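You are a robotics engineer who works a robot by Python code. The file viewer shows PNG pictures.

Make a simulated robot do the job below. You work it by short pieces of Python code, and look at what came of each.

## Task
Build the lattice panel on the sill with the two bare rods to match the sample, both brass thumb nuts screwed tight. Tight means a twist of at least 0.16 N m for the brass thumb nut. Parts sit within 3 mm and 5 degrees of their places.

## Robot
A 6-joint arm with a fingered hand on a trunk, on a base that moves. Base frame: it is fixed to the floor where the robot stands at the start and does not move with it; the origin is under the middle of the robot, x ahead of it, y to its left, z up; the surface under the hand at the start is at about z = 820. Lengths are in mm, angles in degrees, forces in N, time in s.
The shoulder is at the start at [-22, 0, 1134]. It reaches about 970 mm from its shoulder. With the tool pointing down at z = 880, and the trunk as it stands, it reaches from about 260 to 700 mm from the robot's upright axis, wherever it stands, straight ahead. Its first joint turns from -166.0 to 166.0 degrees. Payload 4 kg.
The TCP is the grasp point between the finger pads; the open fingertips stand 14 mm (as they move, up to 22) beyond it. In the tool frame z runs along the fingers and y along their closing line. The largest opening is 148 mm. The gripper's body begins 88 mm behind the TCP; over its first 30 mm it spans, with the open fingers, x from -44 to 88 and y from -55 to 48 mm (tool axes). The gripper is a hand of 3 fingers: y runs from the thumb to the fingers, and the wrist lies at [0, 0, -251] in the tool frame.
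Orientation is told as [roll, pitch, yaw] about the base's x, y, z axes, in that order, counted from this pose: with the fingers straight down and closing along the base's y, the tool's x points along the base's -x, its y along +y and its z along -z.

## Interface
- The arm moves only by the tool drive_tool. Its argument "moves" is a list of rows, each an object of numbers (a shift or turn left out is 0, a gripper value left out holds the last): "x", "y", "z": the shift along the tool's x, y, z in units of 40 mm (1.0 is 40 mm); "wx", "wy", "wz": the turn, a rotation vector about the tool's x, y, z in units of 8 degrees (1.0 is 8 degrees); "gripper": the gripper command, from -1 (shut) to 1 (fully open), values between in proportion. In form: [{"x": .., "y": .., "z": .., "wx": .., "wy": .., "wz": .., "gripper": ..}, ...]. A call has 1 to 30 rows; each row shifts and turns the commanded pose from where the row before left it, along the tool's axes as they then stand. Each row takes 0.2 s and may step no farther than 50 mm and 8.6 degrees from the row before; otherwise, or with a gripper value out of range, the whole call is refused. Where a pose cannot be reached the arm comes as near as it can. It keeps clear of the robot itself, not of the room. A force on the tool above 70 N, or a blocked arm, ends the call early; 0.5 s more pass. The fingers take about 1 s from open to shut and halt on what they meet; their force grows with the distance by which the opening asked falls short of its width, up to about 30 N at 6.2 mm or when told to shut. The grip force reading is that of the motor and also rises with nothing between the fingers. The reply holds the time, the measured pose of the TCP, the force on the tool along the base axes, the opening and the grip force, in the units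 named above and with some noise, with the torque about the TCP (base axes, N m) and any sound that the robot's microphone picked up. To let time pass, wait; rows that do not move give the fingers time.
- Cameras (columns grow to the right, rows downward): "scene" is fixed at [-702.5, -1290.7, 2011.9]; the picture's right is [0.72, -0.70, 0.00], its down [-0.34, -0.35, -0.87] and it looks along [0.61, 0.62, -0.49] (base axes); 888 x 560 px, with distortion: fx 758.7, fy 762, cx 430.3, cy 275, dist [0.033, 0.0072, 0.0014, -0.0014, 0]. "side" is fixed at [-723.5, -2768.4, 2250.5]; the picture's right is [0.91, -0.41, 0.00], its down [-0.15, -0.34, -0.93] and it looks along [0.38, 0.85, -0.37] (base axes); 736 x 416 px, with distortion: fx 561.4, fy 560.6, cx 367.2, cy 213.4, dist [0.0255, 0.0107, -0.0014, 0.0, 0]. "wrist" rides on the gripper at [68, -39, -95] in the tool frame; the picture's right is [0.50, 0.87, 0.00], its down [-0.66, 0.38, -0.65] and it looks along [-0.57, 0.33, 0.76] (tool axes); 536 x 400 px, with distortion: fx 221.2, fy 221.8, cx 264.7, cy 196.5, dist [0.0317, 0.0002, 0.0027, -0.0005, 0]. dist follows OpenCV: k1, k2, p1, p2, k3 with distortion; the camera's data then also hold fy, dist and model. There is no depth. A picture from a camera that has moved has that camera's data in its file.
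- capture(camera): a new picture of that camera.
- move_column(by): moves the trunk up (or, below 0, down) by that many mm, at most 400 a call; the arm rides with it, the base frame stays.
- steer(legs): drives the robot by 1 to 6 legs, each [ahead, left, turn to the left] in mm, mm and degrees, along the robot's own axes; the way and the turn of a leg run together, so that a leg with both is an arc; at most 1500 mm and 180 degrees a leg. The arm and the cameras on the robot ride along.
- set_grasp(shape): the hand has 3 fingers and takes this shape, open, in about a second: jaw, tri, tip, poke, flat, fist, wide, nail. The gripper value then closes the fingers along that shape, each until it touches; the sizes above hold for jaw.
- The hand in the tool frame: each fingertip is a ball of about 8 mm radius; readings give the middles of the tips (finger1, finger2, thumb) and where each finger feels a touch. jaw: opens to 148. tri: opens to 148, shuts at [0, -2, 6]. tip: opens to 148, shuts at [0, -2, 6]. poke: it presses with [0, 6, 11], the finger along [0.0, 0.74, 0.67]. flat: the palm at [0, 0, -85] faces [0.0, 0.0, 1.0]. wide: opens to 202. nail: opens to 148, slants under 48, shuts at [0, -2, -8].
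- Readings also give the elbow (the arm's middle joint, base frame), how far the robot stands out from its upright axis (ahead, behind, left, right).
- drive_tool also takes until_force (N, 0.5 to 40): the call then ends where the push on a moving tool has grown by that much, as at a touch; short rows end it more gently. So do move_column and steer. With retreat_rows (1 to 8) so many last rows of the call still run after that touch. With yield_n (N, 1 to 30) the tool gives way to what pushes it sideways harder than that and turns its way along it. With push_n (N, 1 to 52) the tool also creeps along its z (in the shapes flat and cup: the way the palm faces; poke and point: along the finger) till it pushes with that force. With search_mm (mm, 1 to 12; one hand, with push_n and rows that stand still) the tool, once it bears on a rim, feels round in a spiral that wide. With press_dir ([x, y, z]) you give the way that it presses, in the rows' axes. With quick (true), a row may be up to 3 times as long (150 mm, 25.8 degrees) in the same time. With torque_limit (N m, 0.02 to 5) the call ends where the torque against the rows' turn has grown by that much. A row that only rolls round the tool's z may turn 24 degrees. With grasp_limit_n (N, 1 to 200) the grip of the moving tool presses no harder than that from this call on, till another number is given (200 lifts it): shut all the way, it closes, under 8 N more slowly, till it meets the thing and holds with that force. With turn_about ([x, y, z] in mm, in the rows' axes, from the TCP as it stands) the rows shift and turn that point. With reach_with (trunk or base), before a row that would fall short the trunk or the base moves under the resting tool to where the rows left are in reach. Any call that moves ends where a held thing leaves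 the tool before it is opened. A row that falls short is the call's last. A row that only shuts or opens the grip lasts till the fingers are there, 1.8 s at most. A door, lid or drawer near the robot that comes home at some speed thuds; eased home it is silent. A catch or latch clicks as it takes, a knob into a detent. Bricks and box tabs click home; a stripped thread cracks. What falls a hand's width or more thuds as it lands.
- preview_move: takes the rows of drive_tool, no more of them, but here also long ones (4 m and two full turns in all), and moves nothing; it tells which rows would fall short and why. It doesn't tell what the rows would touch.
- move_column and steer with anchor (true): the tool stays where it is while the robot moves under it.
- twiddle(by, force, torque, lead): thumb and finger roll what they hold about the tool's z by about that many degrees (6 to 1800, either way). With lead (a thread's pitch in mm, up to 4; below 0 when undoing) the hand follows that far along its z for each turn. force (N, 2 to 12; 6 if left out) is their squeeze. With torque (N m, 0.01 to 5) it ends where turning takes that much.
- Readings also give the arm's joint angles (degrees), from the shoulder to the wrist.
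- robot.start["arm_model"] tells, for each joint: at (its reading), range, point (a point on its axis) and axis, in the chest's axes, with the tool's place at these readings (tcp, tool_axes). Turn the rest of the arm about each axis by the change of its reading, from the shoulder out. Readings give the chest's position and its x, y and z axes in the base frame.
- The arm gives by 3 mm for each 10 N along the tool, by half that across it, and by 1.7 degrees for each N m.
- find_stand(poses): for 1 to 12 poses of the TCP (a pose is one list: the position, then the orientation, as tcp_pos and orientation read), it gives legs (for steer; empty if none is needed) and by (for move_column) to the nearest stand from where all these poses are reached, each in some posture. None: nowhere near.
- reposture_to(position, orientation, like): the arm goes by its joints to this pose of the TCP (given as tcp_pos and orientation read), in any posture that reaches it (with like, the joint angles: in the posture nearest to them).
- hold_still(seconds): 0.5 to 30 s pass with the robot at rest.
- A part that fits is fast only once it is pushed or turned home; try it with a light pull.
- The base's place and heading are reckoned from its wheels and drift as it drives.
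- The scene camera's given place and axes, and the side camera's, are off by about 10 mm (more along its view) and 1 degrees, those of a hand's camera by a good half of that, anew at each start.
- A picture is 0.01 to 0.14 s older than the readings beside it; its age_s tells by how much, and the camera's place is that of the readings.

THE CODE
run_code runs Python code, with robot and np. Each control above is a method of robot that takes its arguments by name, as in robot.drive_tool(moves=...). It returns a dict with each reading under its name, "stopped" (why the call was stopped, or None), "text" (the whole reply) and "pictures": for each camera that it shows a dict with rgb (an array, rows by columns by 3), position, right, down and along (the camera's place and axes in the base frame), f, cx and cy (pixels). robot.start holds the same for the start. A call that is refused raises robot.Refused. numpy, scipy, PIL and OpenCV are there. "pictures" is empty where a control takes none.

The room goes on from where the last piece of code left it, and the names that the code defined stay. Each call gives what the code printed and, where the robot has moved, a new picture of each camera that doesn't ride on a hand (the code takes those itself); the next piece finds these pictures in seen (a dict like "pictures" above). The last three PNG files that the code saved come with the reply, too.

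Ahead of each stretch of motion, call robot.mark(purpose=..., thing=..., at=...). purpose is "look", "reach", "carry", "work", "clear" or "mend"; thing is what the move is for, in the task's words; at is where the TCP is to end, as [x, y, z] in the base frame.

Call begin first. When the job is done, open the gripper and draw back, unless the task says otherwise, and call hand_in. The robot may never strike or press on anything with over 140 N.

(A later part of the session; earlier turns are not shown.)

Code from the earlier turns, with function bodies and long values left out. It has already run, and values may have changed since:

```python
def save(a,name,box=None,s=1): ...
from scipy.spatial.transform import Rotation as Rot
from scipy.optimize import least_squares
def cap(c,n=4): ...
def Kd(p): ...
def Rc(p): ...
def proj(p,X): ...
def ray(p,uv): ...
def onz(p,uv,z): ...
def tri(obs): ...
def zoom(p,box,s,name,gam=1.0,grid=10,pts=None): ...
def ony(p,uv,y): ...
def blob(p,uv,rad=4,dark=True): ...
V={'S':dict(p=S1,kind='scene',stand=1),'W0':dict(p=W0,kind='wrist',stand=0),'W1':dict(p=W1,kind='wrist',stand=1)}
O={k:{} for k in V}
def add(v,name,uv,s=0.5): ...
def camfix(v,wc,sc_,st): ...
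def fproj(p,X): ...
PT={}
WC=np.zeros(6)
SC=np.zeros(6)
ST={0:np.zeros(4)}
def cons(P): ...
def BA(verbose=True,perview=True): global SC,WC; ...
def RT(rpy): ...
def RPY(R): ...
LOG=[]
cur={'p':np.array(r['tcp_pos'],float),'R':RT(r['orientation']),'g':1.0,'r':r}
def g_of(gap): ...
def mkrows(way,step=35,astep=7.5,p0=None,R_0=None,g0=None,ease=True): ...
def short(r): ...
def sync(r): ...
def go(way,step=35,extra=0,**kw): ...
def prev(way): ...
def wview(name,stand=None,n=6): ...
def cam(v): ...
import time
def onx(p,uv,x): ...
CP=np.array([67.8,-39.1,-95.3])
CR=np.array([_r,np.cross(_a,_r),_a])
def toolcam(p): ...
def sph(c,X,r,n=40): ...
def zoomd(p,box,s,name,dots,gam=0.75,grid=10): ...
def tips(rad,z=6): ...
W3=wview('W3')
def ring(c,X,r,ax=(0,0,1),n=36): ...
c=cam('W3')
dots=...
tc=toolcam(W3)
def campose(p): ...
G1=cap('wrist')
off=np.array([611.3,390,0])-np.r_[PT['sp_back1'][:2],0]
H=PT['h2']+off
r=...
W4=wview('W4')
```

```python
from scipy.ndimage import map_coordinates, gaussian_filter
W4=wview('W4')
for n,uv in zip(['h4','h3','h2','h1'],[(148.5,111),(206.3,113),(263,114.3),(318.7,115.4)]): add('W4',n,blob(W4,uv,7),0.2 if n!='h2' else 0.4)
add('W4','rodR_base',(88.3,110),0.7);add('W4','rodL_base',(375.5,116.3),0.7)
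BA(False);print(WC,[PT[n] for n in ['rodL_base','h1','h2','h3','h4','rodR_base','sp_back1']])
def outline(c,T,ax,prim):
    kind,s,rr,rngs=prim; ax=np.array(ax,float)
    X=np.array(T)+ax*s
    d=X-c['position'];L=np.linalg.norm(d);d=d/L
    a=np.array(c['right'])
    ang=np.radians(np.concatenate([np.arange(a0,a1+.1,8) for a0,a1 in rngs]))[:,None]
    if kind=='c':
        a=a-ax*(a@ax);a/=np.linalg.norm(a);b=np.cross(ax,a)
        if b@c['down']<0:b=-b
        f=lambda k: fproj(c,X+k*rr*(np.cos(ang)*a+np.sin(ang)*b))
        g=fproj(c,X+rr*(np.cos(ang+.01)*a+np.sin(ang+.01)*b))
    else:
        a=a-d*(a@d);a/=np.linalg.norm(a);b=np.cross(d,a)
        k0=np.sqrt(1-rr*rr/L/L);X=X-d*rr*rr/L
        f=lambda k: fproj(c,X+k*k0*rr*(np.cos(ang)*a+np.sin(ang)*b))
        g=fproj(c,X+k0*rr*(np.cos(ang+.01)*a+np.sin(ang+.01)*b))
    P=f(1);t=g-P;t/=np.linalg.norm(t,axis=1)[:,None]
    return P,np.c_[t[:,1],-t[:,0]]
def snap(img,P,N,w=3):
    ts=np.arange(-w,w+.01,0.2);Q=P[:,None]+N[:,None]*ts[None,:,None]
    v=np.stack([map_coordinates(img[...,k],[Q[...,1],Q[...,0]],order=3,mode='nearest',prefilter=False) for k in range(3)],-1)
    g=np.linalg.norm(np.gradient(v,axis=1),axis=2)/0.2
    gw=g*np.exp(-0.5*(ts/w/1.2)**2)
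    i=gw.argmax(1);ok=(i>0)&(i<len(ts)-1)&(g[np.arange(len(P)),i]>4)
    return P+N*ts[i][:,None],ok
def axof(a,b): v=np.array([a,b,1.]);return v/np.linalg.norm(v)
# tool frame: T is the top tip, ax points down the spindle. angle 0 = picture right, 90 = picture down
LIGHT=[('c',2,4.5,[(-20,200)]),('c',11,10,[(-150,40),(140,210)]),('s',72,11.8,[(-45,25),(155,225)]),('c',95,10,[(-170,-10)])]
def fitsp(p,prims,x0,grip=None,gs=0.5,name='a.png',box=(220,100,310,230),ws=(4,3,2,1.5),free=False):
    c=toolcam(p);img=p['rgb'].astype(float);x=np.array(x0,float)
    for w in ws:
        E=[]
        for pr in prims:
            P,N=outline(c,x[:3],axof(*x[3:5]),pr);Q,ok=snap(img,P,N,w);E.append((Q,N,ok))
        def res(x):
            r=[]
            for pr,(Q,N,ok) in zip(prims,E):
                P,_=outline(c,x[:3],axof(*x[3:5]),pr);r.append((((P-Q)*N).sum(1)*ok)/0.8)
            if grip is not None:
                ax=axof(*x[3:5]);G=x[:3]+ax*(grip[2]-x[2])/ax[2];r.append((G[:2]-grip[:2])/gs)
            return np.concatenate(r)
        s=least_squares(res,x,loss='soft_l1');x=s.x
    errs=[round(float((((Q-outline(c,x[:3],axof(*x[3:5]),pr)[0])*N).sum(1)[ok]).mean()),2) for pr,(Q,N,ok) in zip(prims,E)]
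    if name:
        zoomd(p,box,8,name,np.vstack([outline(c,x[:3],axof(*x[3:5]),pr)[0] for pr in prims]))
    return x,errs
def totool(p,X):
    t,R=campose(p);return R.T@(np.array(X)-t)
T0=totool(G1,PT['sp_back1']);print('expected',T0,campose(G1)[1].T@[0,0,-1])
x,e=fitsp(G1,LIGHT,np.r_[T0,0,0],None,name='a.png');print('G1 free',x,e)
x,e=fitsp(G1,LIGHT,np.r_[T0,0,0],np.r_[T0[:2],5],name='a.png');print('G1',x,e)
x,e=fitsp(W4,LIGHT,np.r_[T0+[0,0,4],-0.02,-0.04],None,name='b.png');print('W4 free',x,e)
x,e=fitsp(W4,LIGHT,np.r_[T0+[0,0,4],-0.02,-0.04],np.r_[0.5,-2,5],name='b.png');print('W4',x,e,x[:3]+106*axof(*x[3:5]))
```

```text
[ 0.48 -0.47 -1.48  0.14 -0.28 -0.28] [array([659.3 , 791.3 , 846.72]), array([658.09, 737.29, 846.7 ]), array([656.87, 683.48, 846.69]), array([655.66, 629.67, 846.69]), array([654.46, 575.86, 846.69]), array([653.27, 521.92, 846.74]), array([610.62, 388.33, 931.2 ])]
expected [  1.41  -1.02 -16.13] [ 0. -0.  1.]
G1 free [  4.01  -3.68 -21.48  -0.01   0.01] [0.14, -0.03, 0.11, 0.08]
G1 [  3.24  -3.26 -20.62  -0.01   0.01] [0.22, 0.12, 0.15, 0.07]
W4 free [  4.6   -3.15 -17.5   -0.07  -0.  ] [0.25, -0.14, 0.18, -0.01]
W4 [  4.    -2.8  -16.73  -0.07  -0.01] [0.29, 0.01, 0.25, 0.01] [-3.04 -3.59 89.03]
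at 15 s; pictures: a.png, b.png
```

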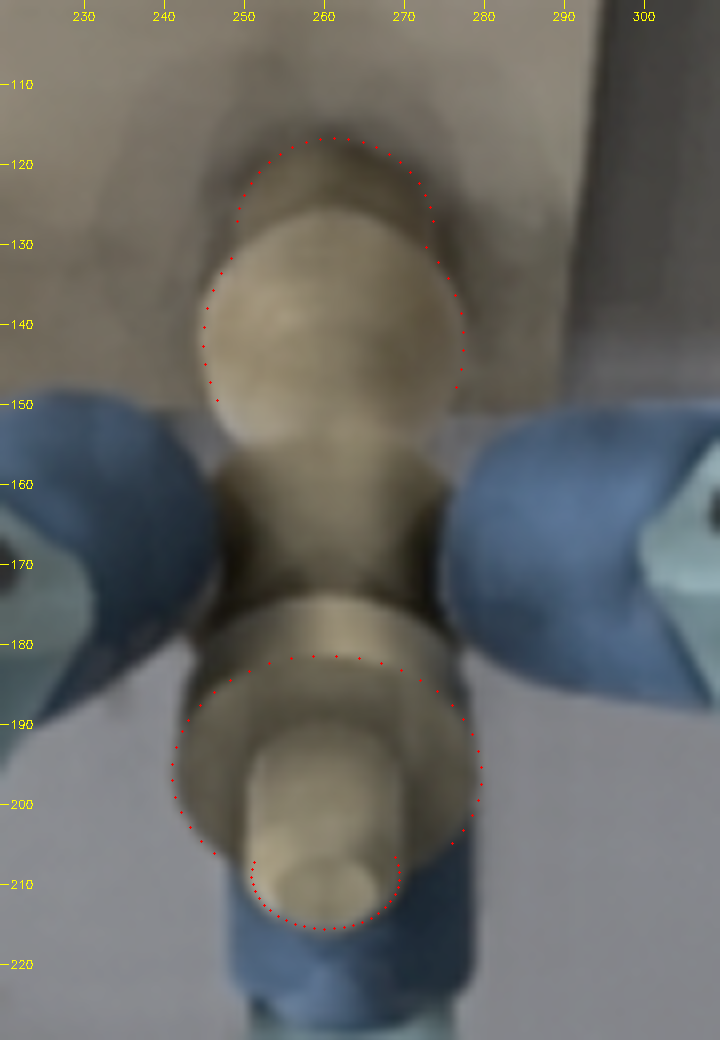

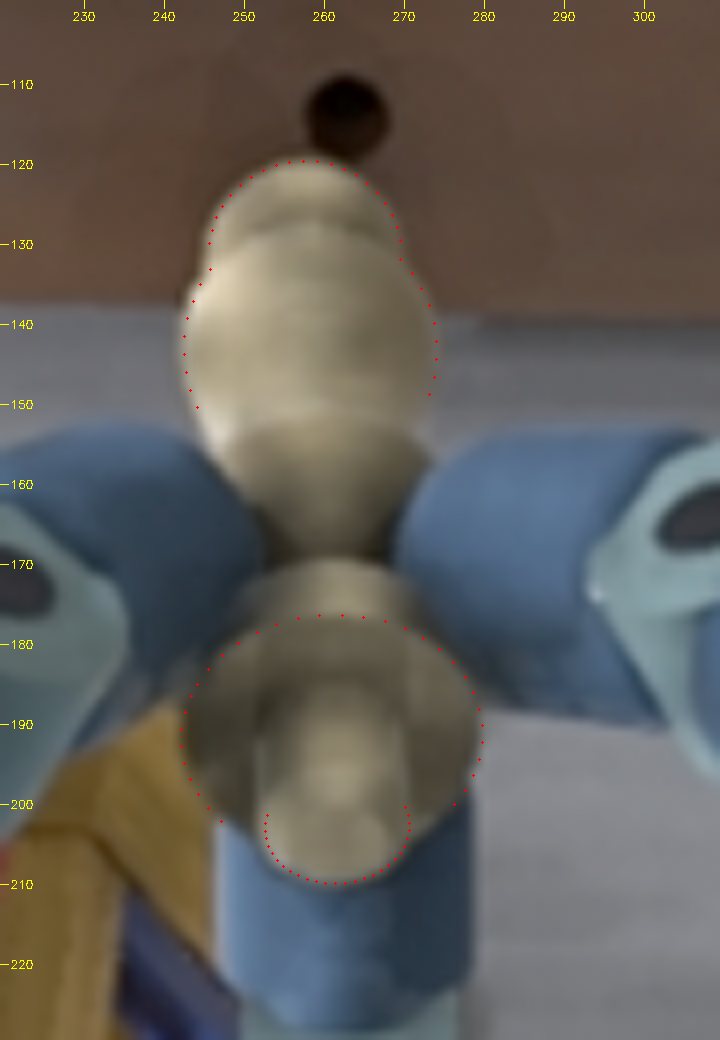

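```python
def calib(p,prims,T,ax,ws=(3,2,1.5)):
    c=toolcam(p);img=p['rgb'].astype(float);out=[]
    for pr in prims:
        y=np.array(pr[1:3],float)
        for w in ws:
            P,N=outline(c,T,ax,(pr[0],y[0],y[1],pr[3]));Q,ok=snap(img,P,N,w)
            y=least_squares(lambda y:((outline(c,T,ax,(pr[0],y[0],y[1],pr[3]))[0]-Q)*N).sum(1)*ok/0.5,y,loss='soft_l1').x
        out.append((pr[0],round(float(y[0]),2),round(float(y[1]),2),pr[3]))
    return out
LIGHT2=calib(G1,LIGHT,T0,campose(G1)[1].T@[0,0,-1]);print([q[:3] for q in LIGHT2])
print([q[:3] for q in calib(W3,LIGHT,totool(W3,PT['sp_back1']),campose(W3)[1].T@[0,0,-1])])
x,e=fitsp(W4,LIGHT2,np.r_[T0+[0,0,4],-0.06,-0.01],None,name=None);print('W4 free',x,e,x[:3]+106*axof(*x[3:5]))
x,e=fitsp(W4,LIGHT2,np.r_[T0+[0,0,4],-0.06,-0.01],np.r_[T0[:2]+[0.3,0],5],gs=0.3,name='b.png');print('W4',x,e,x[:3]+106*axof(*x[3:5]))
t,R=campose(W4);print(t,RPY(R),cur['p']);print('tip',t+R@(x[:3]+106*axof(*x[3:5])),'axis',R@axof(*x[3:5])*57.3,'hole',onz(camfix('W4',WC,SC,ST),O['W4']['h2'][0],846.7), V['W4']['dv'])
```

```text
[('c', -0.46, 3.93), ('c', 9.11, 10.91), ('s', 66.87, 12.45), ('c', 90.19, 11.53)]
[('c', -0.38, 4.2), ('c', 10.34, 10.37), ('s', 73.51, 12.46), ('c', 109.89, 8.07)]
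W4 free [-0.55 -0.63 -9.84 -0.04 -0.02] [0.35, -0.17, 0.03, -0.35] [-5.11 -2.4  96.04]
W4 [  0.32  -0.96 -10.91  -0.05  -0.01] [0.27, -0.28, -0.08, -0.36] [-4.86 -2.5  94.95]
[656.28 683.64 963.05] [ -0.01  -0.22 -29.95] [656.12 684.79 962.  ]
tip [659.56 678.86 868.11] axis [  2.2   -2.23 -57.22] hole [[656.71 683.43 846.7 ]] [-0.04 -0.02  0.   -0.    0.01 -0.01]
at 15 s; pictures: b.png
```

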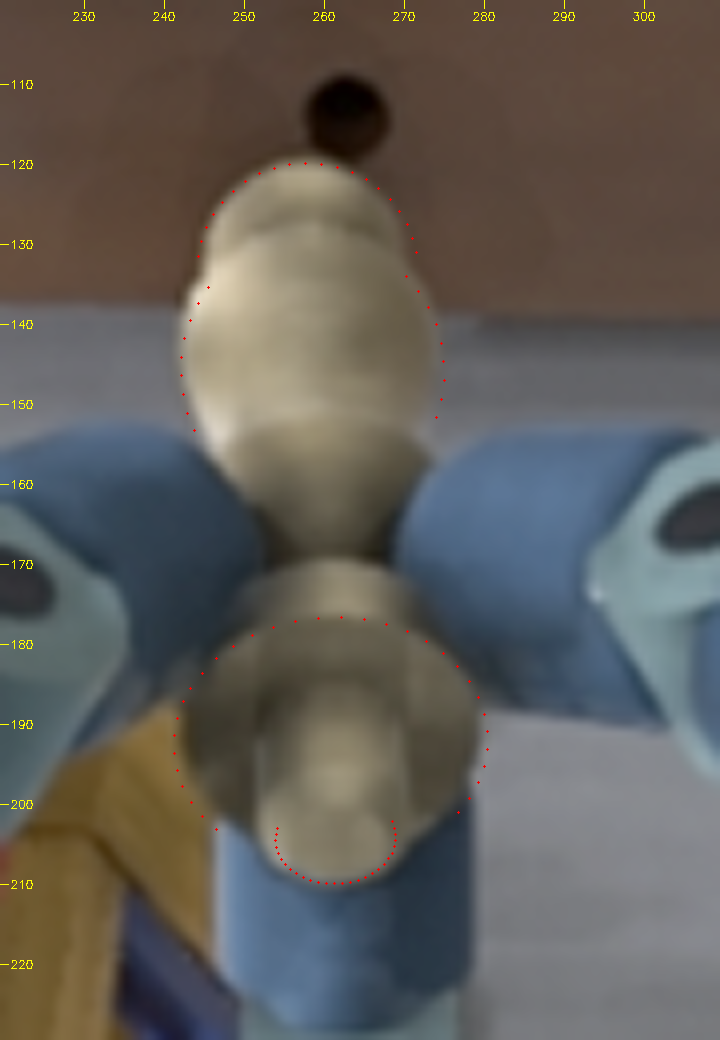

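```python
def aim(p,tip,ax,hole,h):
    """commanded pose that stands the held spindle plumb with its tip h over the hole"""
    t,R=campose(p);a=R@ax;rv=np.cross(a,[0,0,-1.]);Q=Rot.from_rotvec(rv).as_matrix()
    Rn=Q@R;tn=np.array(hole)+[0,0,h]-Rn@tip
    return tn,Q
hole=np.array([656.7,683.4,846.7]);tip=np.array([-4.5,-2.5,93]);ax=axof(-0.052,-0.012)
t,R=campose(W4)
tn,Q=aim(W4,tip,ax,hole,7)
bias=np.array([0.0,-1.0,0.9])   # measured minus commanded here
Pn=tn-bias;Rn=Q@cur['R'];print(Pn,RPY(Rn))
r=go([(Pn,Rn,None,8)])
W5=wview('W5')
zoom(W5,(220,90,310,230),7,'a.png',0.8,pts=fproj(cam('W5'),[hole]))
r=go([(Pn-[0,0,24],None,None,3)],until_force=4)
print(r['fingertips'])
W6=wview('W6')
zoom(W6,(220,90,310,230),7,'b.png',0.8,pts=fproj(cam('W6'),[hole]))
```

```text
[657.68 685.43 945.94] [  0.69   3.2  -29.98]
t 15.7 tcp [657.6, 685.2, 945.6] [0.8, 3.2, -29.9] F [-1.0, -0.6, 0.3] T [-0.01, 0.02, 0.0] gap 17.6 8.5 stop: None
    ['touch: [[8.0, 3.9, 4.6], [-6.0, 3.4, 3.4], [0.1, -12.4, 3.8]]', "joints allow a turn about the tool's z of: [200.0, -140.0]"]
t 17.8 tcp [657.7, 685.6, 928.5] [0.8, 3.2, -30.0] F [-0.8, -0.2, 0.7] T [-0.04, 0.0, -0.03] gap 17.4 10.1 stop: stopped in row 8: the force on the tool changed by as much as was asked; the commanded pose now lies on the row's line, as far along as the tool got
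    ['touch: [[8.5, 3.0, 4.6], [-6.5, 3.5, 4.9], [0.9, -11.7, 4.7]]', "joints allow a turn about the tool's z of: [200.0, -140.0]", "stopped in row 8: the force on the tool changed by as much as was asked; the commanded pose now lies on the row's line, as far along as the tool got"]
[[10.9, 5.7, 5.5], [-10.7, 4.7, 3.6], [0.4, -15.3, 5.4]]
at 18 s; pictures: scene, side, a.png, b.png
```

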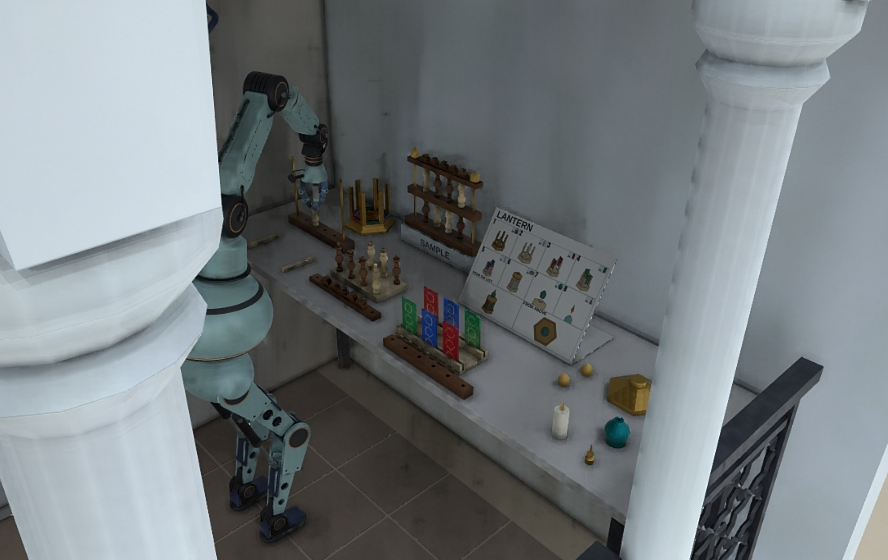

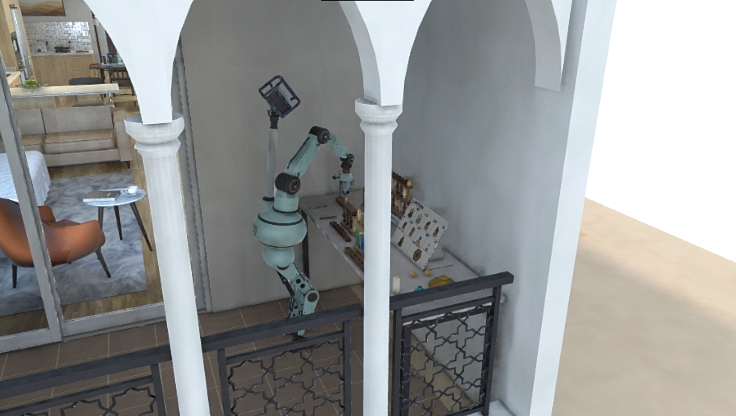

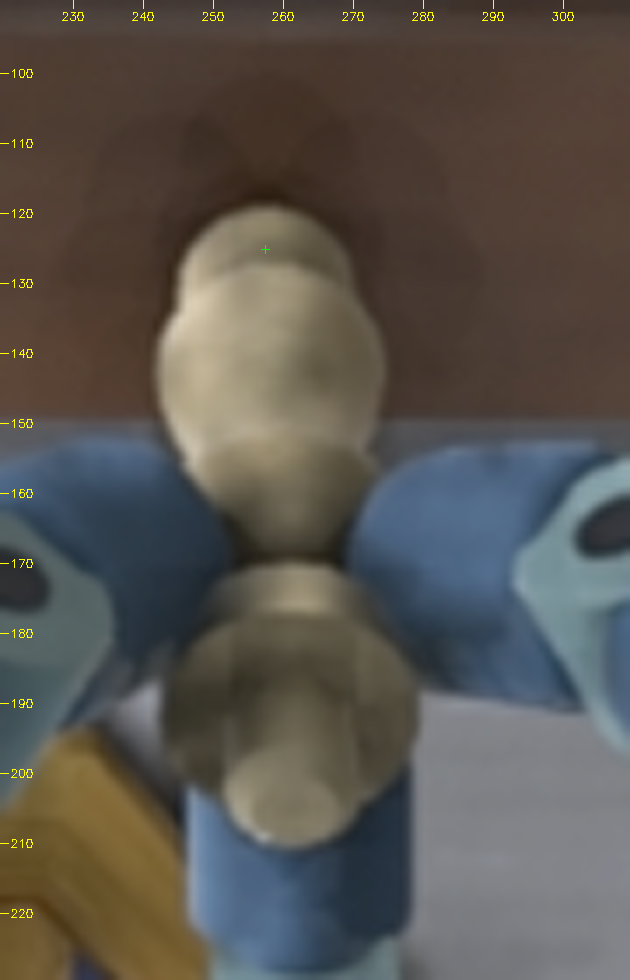

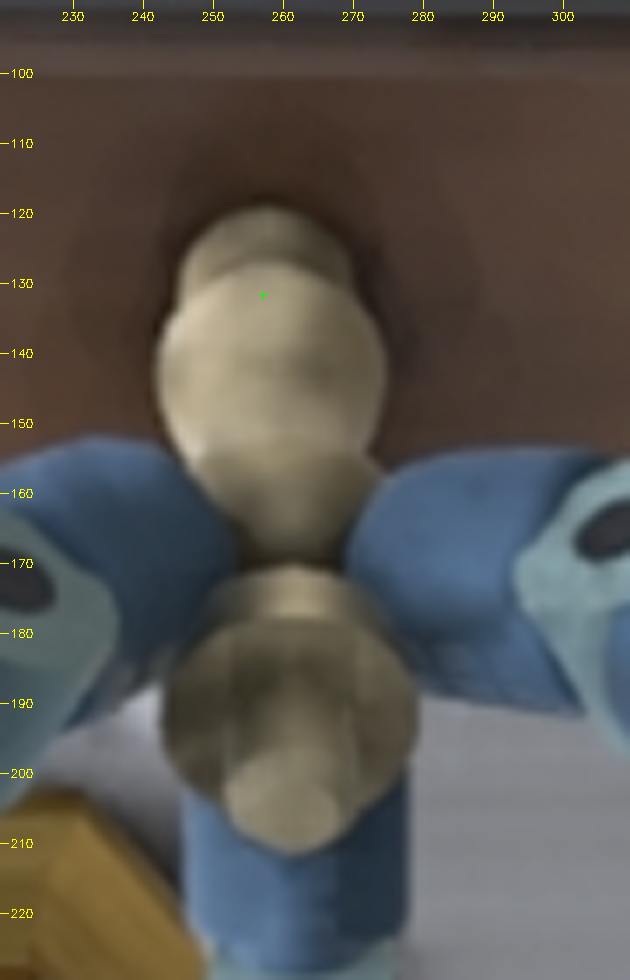

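```python
GO=g_of(43)
def release(up=48):
    p=cur['p'].copy()
    rows=[dict(gripper=GO)]
    r=robot.drive_tool(moves=rows);LOG.append(r);cur['g']=GO;short(r)
cur['p']=np.array([657.68,685.43,928.5])
cur['R']=Rn
robot.mark(purpose='clear',thing='light spindle',at=[657,685,985])
release()
r=go([(cur['p']+[0,0,20],None,None,20),([650,683,985],[0,0,-30],None)])
W7=wview('W7')
zoom(W7,(130,80,400,230),5,'a.png',0.8,pts=fproj(cam('W7'),[PT[n] for n in ['h1','h2','h3','h4']]+[PT['h2']+[0,0,95]]))
```

```text
t 18.9 tcp [657.9, 685.7, 928.2] [0.8, 3.3, -30.0] F [-0.4, 0.1, 0.0] T [-0.01, 0.01, -0.04] gap 43.7 0.0 stop: None
    ['mean force: [-0.15, -0.12, 0.54]', "joints allow a turn about the tool's z of: [200.0, -140.0]"]
t 20.0 tcp [650.1, 682.4, 983.3] [0.3, -0.1, -30.0] F [0.0, -0.4, -0.3] T [0.03, -0.02, 0.03] gap 43.7 0.0 stop: None
    ["joints allow a turn about the tool's z of: [200.0, -140.0]"]
at 20 s; pictures: scene, side, a.png
```

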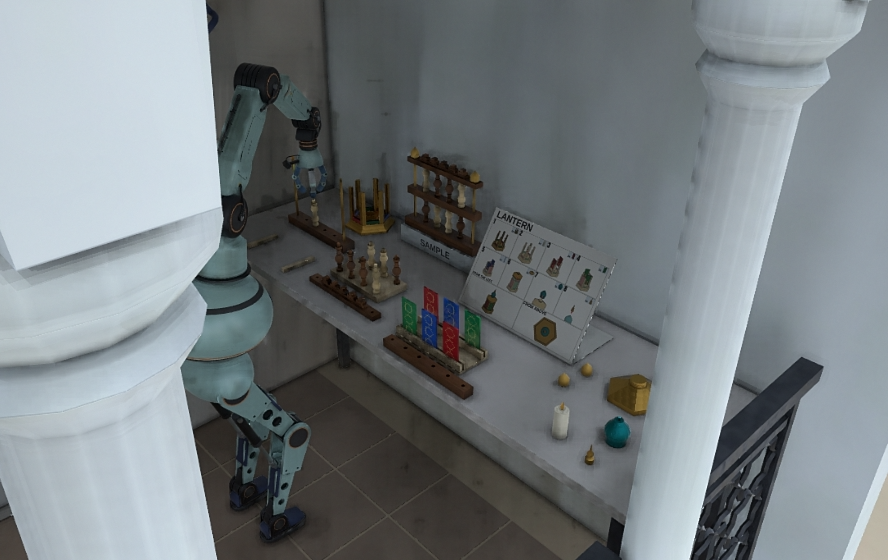

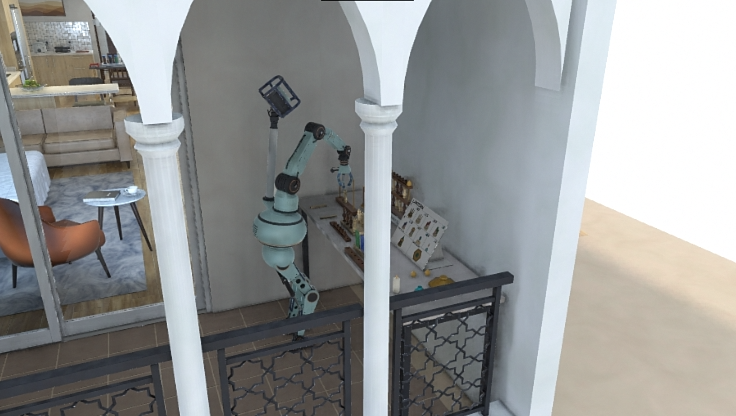

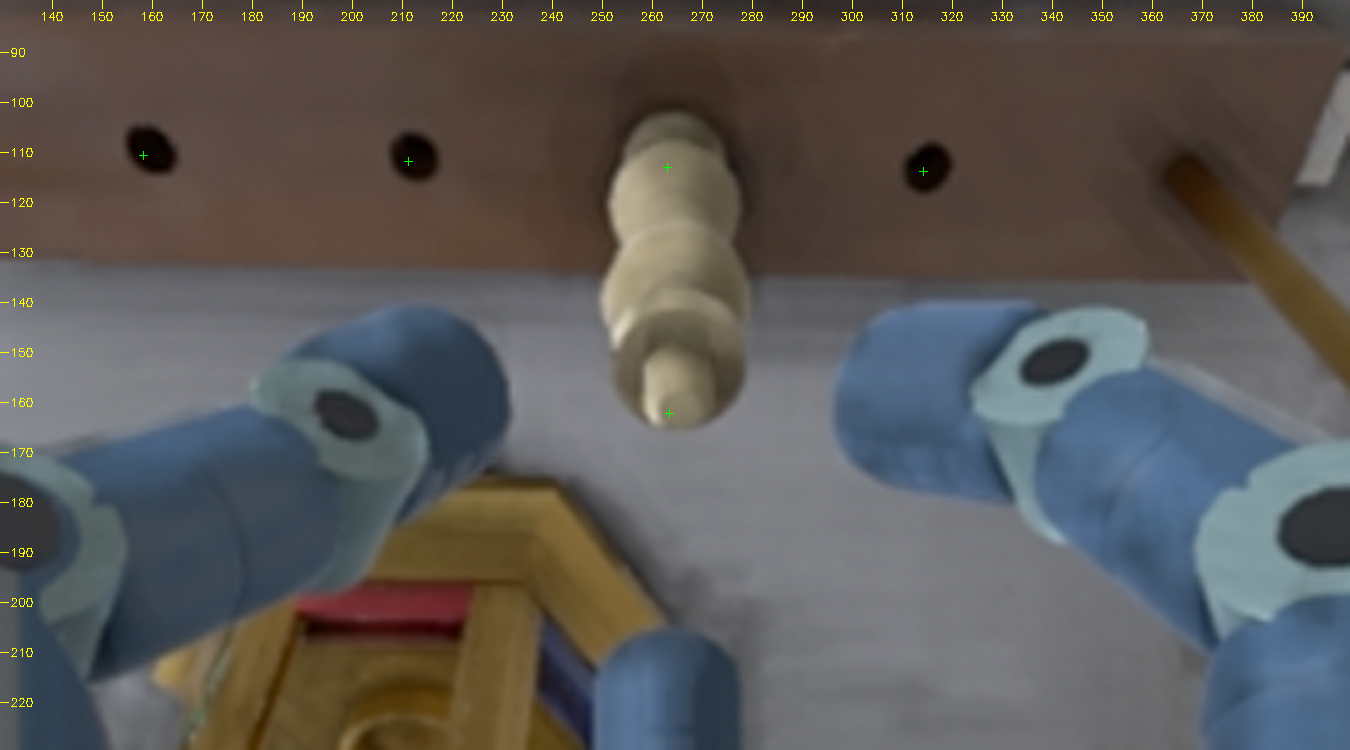

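```python
W7=wview('W7')
for n,uv in zip(['h4','h3','h1'],[(160,109.5),(212.5,111),(315,113)]): add('W7',n,blob(W7,uv,7),0.2)
add('W7','rodL_base',(366.7,114),0.7)
import inspect
def BA(verbose=True):
    global WC,SC
    names=sorted({n for v in O for n in O[v]})
    for n in names:
        if n not in PT:
            ob=[(camfix(v,WC,SC,ST),O[v][n][0]) for v in O if n in O[v]]
            PT[n]=tri(ob)[0] if len(ob)>1 else onz(ob[0][0],ob[0][1],850)[0]
    sk=sorted(ST);wv=[v for v in V if V[v]['kind']=='wrist' and O[v]]
    x0=np.r_[WC,SC,np.ravel([ST[k] for k in sk]),np.ravel([V[v].get('dv',np.zeros(6)) for v in wv]),np.ravel([PT[n] for n in names])]
    OO={v:(list(O[v]),np.array([O[v][n][0] for n in O[v]]),np.array([O[v][n][1] for n in O[v]])[:,None]) for v in O if O[v]}
    def unpack(x):
        i=12;st={}
        for k in sk: st[k]=x[i:i+4];i+=4
        for v in wv: V[v]['dv']=x[i:i+6];i+=6
        return x[:6],x[6:12],st,dict(zip(names,x[i:].reshape(-1,3)))
    def res(x,show=False):
        wc,sc_,st,P=unpack(x)
        r=[wc/np.r_[[3]*3,[0.5]*3],sc_/np.r_[10,10,15,[0.8]*3]]+[st[k]/np.array([15,15,0.7,1.0]) for k in sk]+[V[v]['dv']/np.r_[[0.5]*3,[0.1]*3] for v in wv]
        for v,(ns,uv,s) in OO.items():
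            e=fproj(camfix(v,wc,sc_,st),np.array([P[n] for n in ns]))-uv
            if show: print(v,'rms %.2f'%np.sqrt((e**2).mean()),V[v].get('dv'),{n:e[i].round(1).tolist() for i,n in enumerate(ns) if np.abs(e[i]/s[i]).max()>2})
            r.append((e/s).ravel())
        r.append(cons(P))
        return np.concatenate(r)
    s=least_squares(res,x0,loss='soft_l1',f_scale=2,x_scale='jac',max_nfev=15)
    WC,SC,st,P=unpack(s.x);ST.update(st);PT.update(P)
    if verbose:
        C=np.linalg.pinv(s.jac.T@s.jac);sd=np.sqrt(np.diag(C))
        res(s.x,True);print('WC',WC,sd[:6]);print('SC',SC);print('ST',ST)
        sp=sd[-3*len(names):].reshape(-1,3)
        for i,n in enumerate(names):
            if not n.startswith(('smp','corner')): print(n,P[n].round(1),sp[i].round(1))
O['G1']={}
BA()
def trim(p=None,k=0.5):
    m=np.array(cur['r']['tcp_pos'],float)
    if p is not None: m=(m+campose(p)[0])/2
    cur['p']=cur['p']+k*(m-cur['p'])
trim(W7,0.8)
OFF=np.array([0.8,1.5,0]);Y=[0,0,-30]
sp=PT['sp_back2']+OFF;H=PT['h3']+OFF
robot.mark(purpose='reach',thing='light spindle',at=[sp[0],sp[1],919])
r=go([([600,672,992],Y,None),([552,585,1000],None,None),([548,480,1000],None,None),([590,365,985],None,None),([sp[0],sp[1],962],None,None,25),([sp[0],sp[1],919],None,None,18)],step=42)
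G2a=cap('wrist');zoom(G2a,(190,100,340,240),5,'a.png',0.8)
```

```text
S rms 0.21 None {}
W0 rms 0.50 [-0.    0.   -0.03 -0.05  0.06  0.  ] {'rodR_base': [-0.9, -1.4], 'sp_f1': [1.7, 1.5]}
W1 rms 0.27 [-0.01 -0.09  0.23  0.05 -0.02  0.03] {}
W2 rms 0.30 [ 0.34  0.66 -0.14  0.02 -0.04  0.05] {}
W3 rms 0.21 [-0.19 -0.39 -0.07  0.01 -0.01 -0.09] {}
W4 rms 0.27 [-0.15  0.26 -0.42  0.06  0.04 -0.03] {}
W7 rms 0.11 [ 0.03 -0.38  0.45 -0.1  -0.03  0.03] {}
WC [ 0.36 -0.46 -0.91  0.07 -0.27 -0.17] [1.68 2.32 2.58 0.15 0.11 0.12]
SC [-6.7   5.37  0.26  0.31 -0.14  0.36]
ST {0: array([-0.41,  0.17,  0.13, -0.11])}
h1 [658.  737.5 845.5] [1.8 1.8 3.1]
h2 [656.8 683.7 845.5] [1.7 1.7 3.1]
h3 [655.7 629.8 845.5] [1.7 1.7 3.1]
h4 [654.5 576.  845.5] [1.7 1.7 3.1]
mid1 [399.1  -6.2 836.5] [2.6 2.7 3.8]
mid2 [396.9 -60.4 836.5] [2.6 2.5 3.6]
mid3 [ 396.2 -114.3  836.5] [2.6 2.5 3.6]
mid4 [ 395.5 -168.1  836.5] [2.7 2.5 3.6]
mid5 [ 394.8 -221.9  836.5] [2.9 2.5 3.6]
nut1 [ 605.4 -426.   823.8] [3.9 3.1 4.5]
nut2 [ 682.2 -441.2  823.6] [4.2 3.2 4.6]
rackFL [512.1 415.9 829.9] [2.  2.2 4.4]
rodL_base [659.2 791.6 845.5] [1.8 1.8 3.1]
rodL_top [ 659.2  791.6 1065.8] [1.8 1.9 3.1]
rodR_base [653.4 522.  845.5] [1.7 1.7 3.1]
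rodR_top [ 653.4  522.  1065.8] [1.7 1.7 3.1]
sp_back1 [610.9 388.3 930.2] [1.7 1.7 3.1]
sp_back2 [609.7 327.8 930.2] [1.7 1.6 3.1]
sp_back3 [608.3 267.6 930.3] [1.7 1.7 3.1]
sp_backR_top [607.5 207.9 930.2] [1.8 1.7 3.1]
sp_f1 [531.3 389.6 930.2] [1.8 1.7 3.1]
sp_f2 [530.3 328.8 930.3] [1.8 1.7 3.1]
sp_f3 [529.7 268.1 930.2] [2.3 2.4 3.1]
sp_frontR_top [529.4 211.9 930.2] [2.3 2.4 3.1]
toprail_holeR [455.6 145.1 827.5] [2.8 3.2 4.1]
t 23.6 tcp [609.9, 327.1, 919.9] [0.3, -0.1, -30.0] F [0.3, 0.0, 0.1] T [0.02, 0.01, 0.01] gap 43.7 0.0 stop: None
    ["joints allow a turn about the tool's z of: [250.0, -90.0]"]
at 24 s; pictures: scene, side, a.png
```

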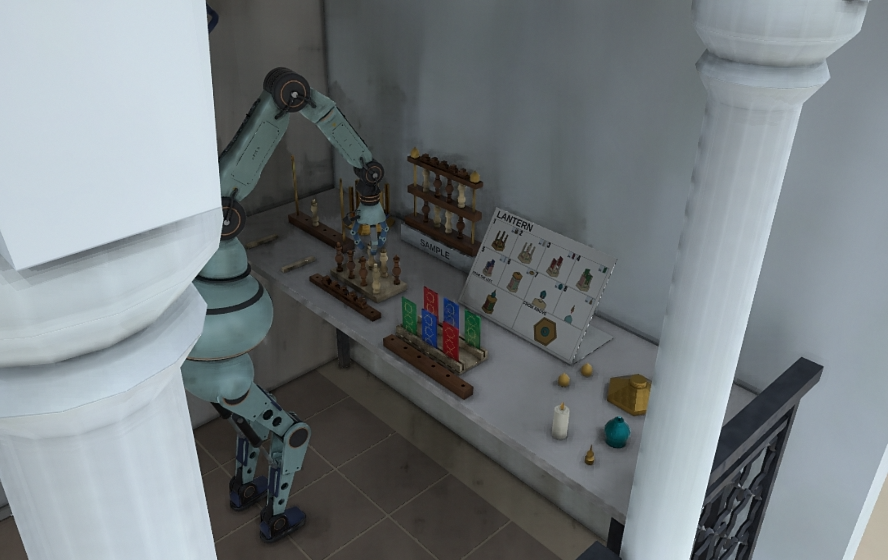

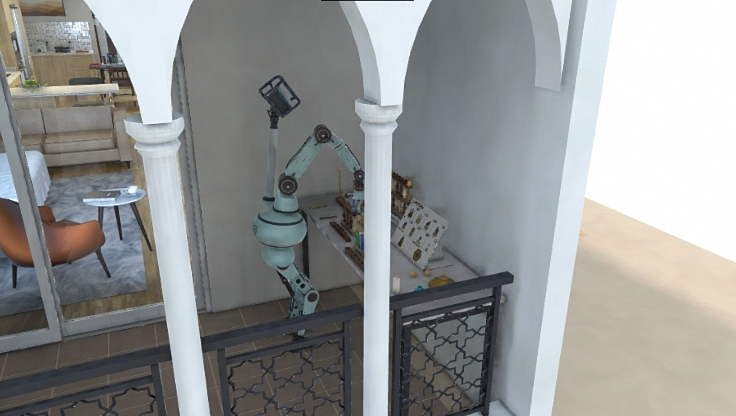

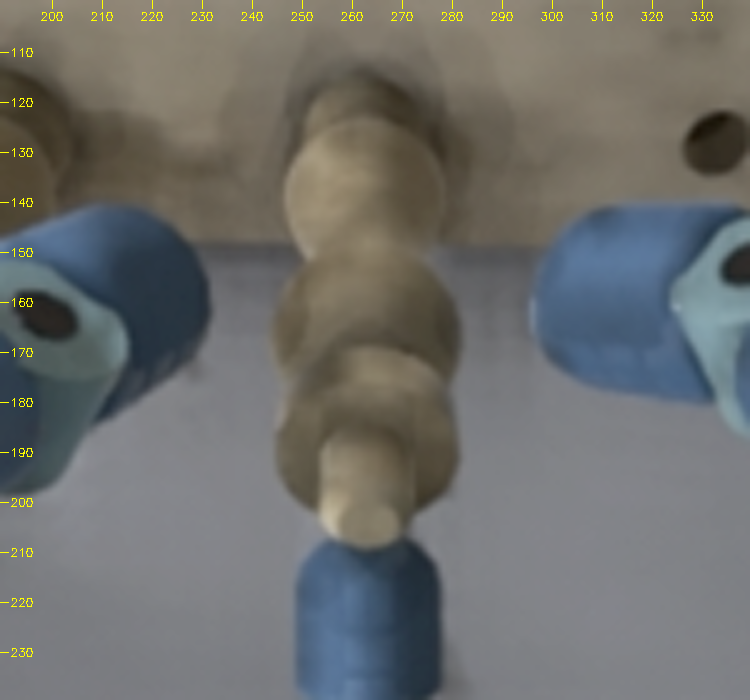

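```python
G2a=cap('wrist');trim(G2a,0.8)
r=go([(cur['p']+[0.3,1.4,-0.5],None,-1)],grasp_limit_n=12);print(r['fingertips'])
G2=cap('wrist');zoom(G2,(220,100,310,230),6,'a.png',0.8)
p=cur['p'].copy()
robot.mark(purpose='carry',thing='light spindle',at=[H[0],H[1],928])
assert r['finger_gap']>5
r=go([(p+[0,0,18],None,None,9),(p+[-3,8,95],None,None,38),([575,420,1032],None,None),([548,510,1030],None,None),([565,590,1015],None,None),([620,628,985],None,None),([H[0],H[1],963],None,None,20)],step=42,extra=1)
print(r['fingertips'])
time.sleep(0.3)
W8=wview('W8')
zoom(W8,(190,90,340,240),7,'b.png',0.8,pts=fproj(cam('W8'),np.array(list(PT.values()))))
```

```text
t 24.3 tcp [611.2, 329.2, 920.4] [0.3, -0.1, -30.0] F [-0.4, 0.5, -0.3] T [-0.04, 0.04, 0.01] gap 30.1 0.1 stop: None
    ["joints allow a turn about the tool's z of: [250.0, -90.0]"]
[[20.7, 12.0, 5.8], [-21.0, 11.9, 5.6], [0.2, -22.8, 5.9]]
t 28.9 tcp [654.2, 631.2, 962.7] [0.3, -0.1, -30.0] F [0.2, -0.3, -1.1] T [0.0, -0.02, 0.02] gap 12.3 11.8 stop: None
    ['touch: [[8.9, 5.3, 5.9], [-6.9, 3.3, 5.9], [1.8, -8.9, 4.8]]', "joints allow a turn about the tool's z of: [200.0, -130.0]"]
[[13.6, 7.4, 6.0], [-10.7, 5.9, 5.2], [-0.3, -13.3, 4.7]]
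at 29 s; pictures: scene, side, a.png, b.png
```

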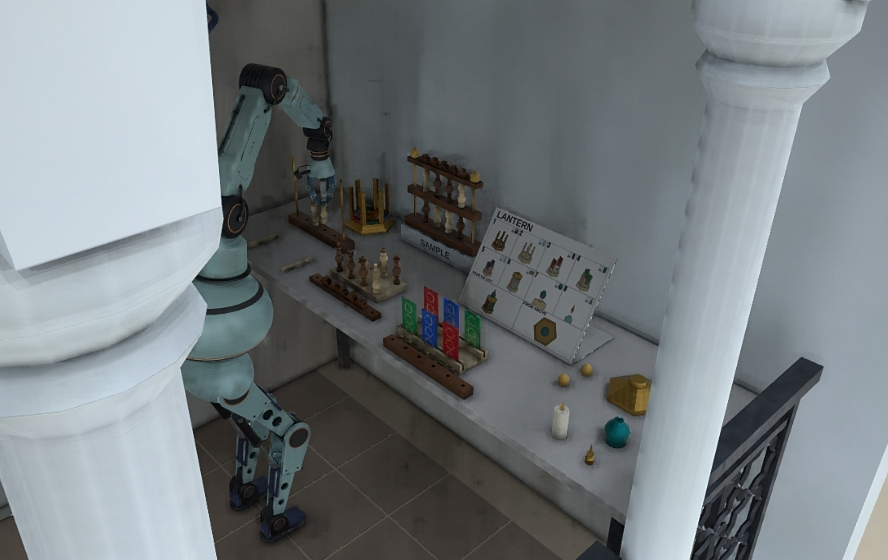

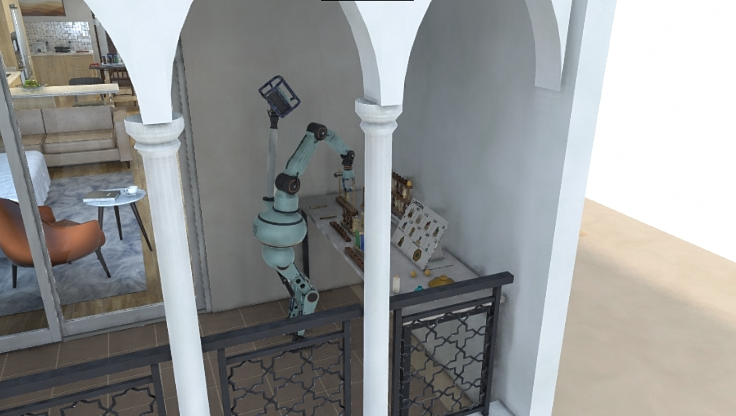

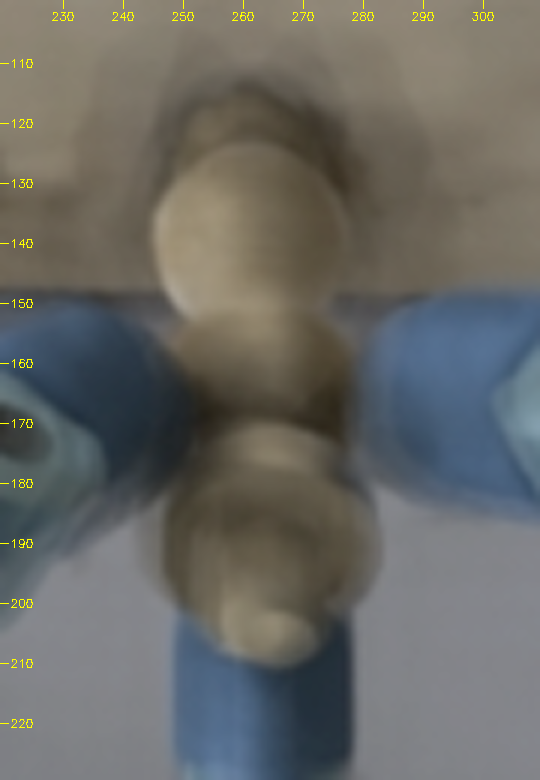

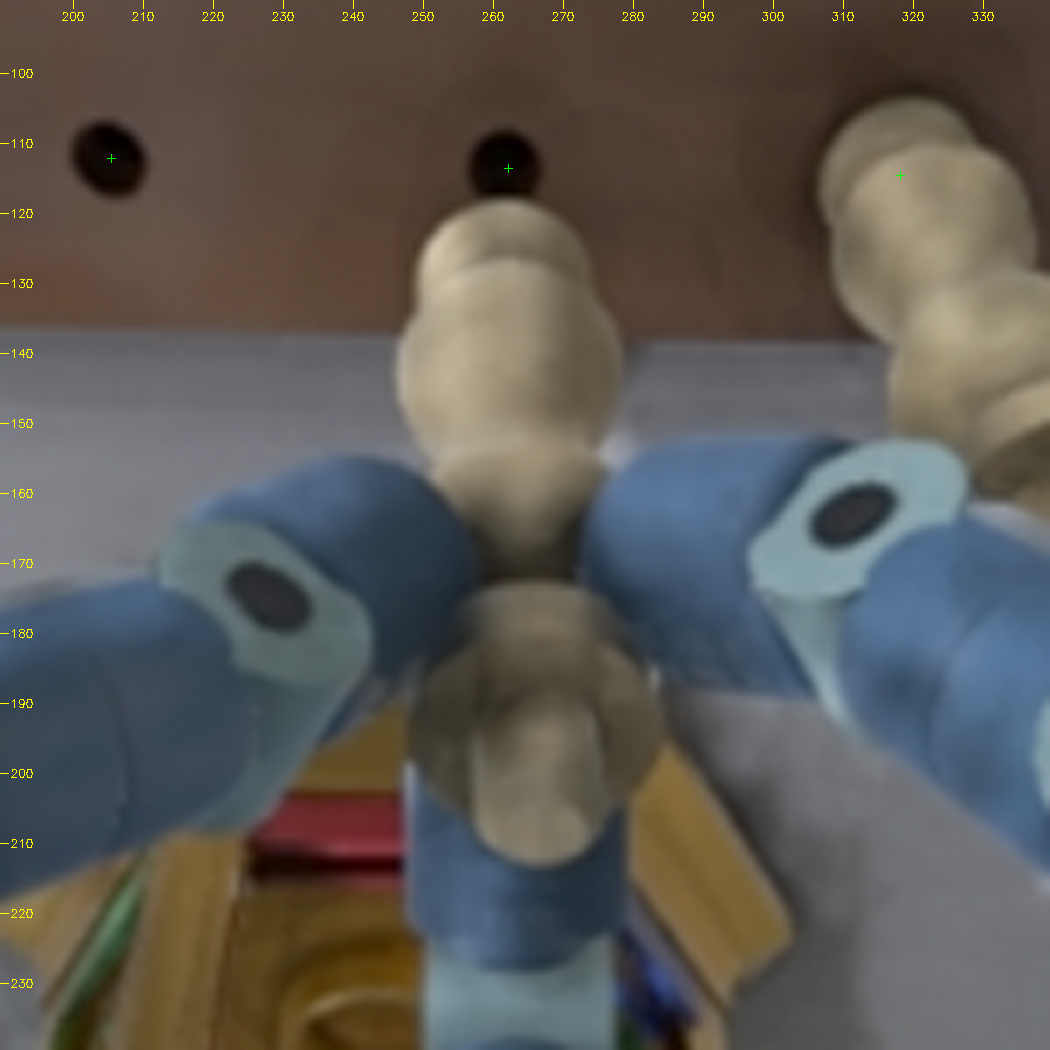

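```python
W8=wview('W8')
def wcam(p):
    q=dict(p);R=Rc(p);q['position']=p['position']+R.T@WC[:3];q['right'],q['down'],q['along']=Rot.from_rotvec(np.radians(WC[3:])).as_matrix()@R;return q
Tw=onz(wcam(G2a),(263.3,204.6),930.2)[0];print(Tw,PT['sp_back2'])
T0=totool(G2a,Tw);a0=campose(G2a)[1].T@[0,0,-1];print(T0,a0)
L0=[('c',2,4.6,[(-20,200)]),('c',11,10.3,[(-150,40),(140,210)]),('s',71,12.3,[(-150,25),(155,210)]),('s',33,12.3,[(-150,15),(165,210)]),('c',95,10.3,[(-170,-10)])]
L1=calib(G2a,L0,T0,a0,ws=(2,1.5,1));print([q[:3] for q in L1])
c=toolcam(G2a)
zoomd(G2a,(230,100,300,220),9,'a.png',np.vstack([outline(c,T0,a0,pr)[0] for pr in L1]))
zoomd(G2a,(230,100,300,220),9,'b.png',np.vstack([outline(c,T0,a0,pr)[0] for pr in L0]))
```

```text
[610.04 328.53 930.2 ] [609.71 327.8  930.25]
[ -0.1    0.29 -10.29] [ 0. -0.  1.]
[('c', 2.16, 5.22), ('c', 11.22, 10.48), ('s', 72.93, 12.46), ('s', 34.18, 11.98), ('c', 97.19, 10.48)]
at 29 s; pictures: a.png, b.png
```

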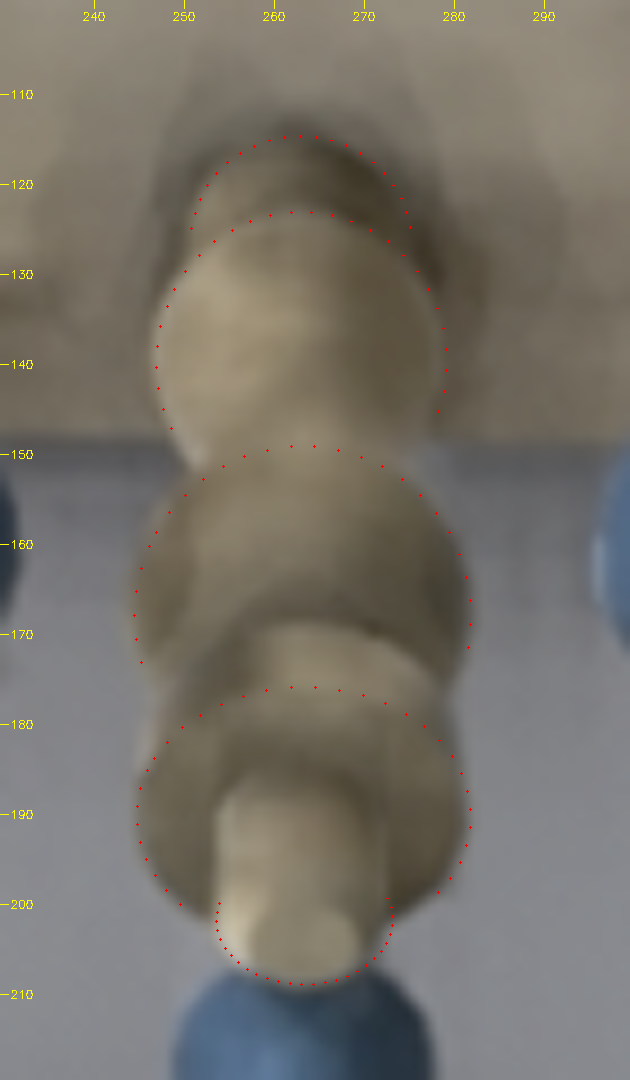

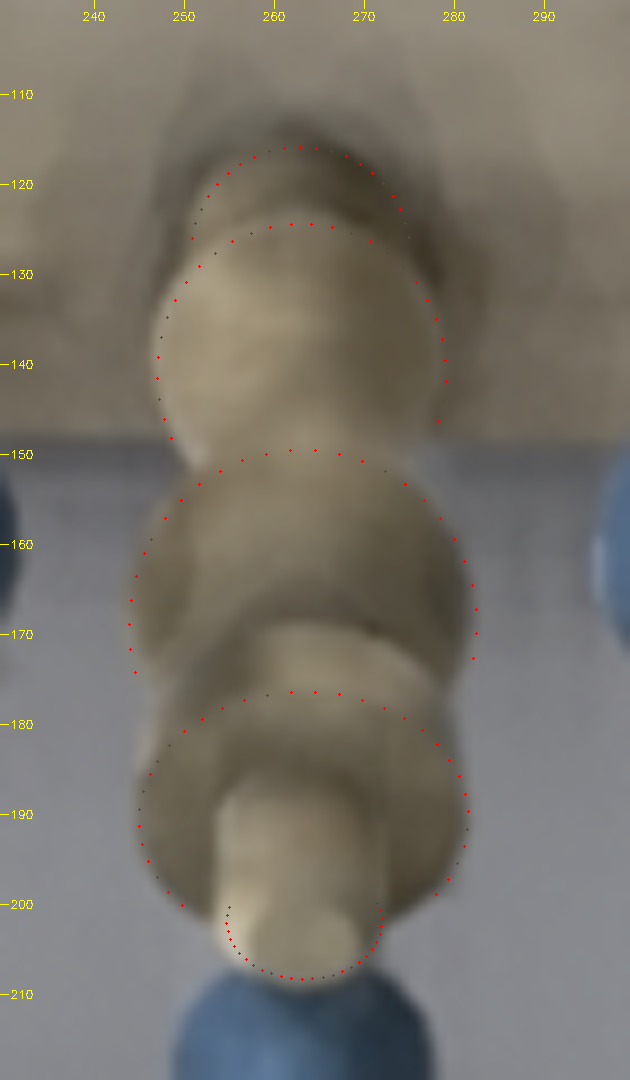

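```python
LIGHT3=[('c',2.1,5.15,[(-20,200)]),('c',11.25,10.5,[(-150,40),(140,210)]),('s',73,12.4,[(-150,25),(155,210)]),('c',96.5,10.5,[(-170,-10)])]
LEN=107.5
def gripc(r):
    F=np.array(r['fingertips']);return np.r_[2*F[:,:2].mean(0),F[:,2].mean()]
for nm,p,x0 in [('W4',W4,[0.5,-2,-12,-0.05,-0.01]),('W6',W6,[0.5,-2,-12,-0.05,-0.01]),('W8',W8,[1.5,1,-13,-0.05,-0.01])]:
    x,e=fitsp(p,LIGHT3,x0,None,name='a.png',ws=(3,2,1.5));print(nm,'free',x,e,x[:3]+LEN*axof(*x[3:5]),'at grip',x[:3]+(5-x[2])*axof(*x[3:5]),gripc(V[nm]['r']))
    t,R=campose(p);print('   tip',t+R@(x[:3]+LEN*axof(*x[3:5])),'axis',R@axof(*x[3:5])*57.3)
u4=blob(W8,(205,112.3),7);add('W8','h4',u4,0.2);print(onz(wcam(W8),u4,845.5),PT['h4'],PT['h3'])
print(campose(W8)[0],cur['p'])
```

```text
W4 free [  0.33  -0.89 -11.74  -0.06  -0.01] [0.03, 0.0, -0.0, 0.09] [-5.97 -2.35 95.57] at grip [-0.65 -1.12  4.97] [ 0.93 -3.33  4.9 ]
   tip [660.59 678.43 867.5 ] axis [  2.71  -2.46 -57.19]
W6 free [ -0.21  -0.54 -11.96  -0.05  -0.02] [0.07, -0.04, 0.1, 0.04] [-5.53 -2.61 95.39] at grip [-1.05 -0.87  4.98] [ 0.4  -3.27  4.83]
   tip [657.8  683.71 832.81] axis [ -0.49  -0.05 -57.29]
W8 free [ -0.73   3.   -11.34  -0.02  -0.03] [0.03, -0.02, 0.04, 0.04] [-2.74 -0.33 96.09] at grip [-1.04  2.49  4.99] [1.73 0.   5.3 ]
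   tip [658.23 629.04 866.34] axis [  0.15  -1.96 -57.27]
[[654.61 575.76 845.5 ]] [654.54 576.   845.47] [655.68 629.84 845.46]
[655.85 630.51 962.44] [656.48 631.34 963.  ]
at 29 s; pictures: a.png
```

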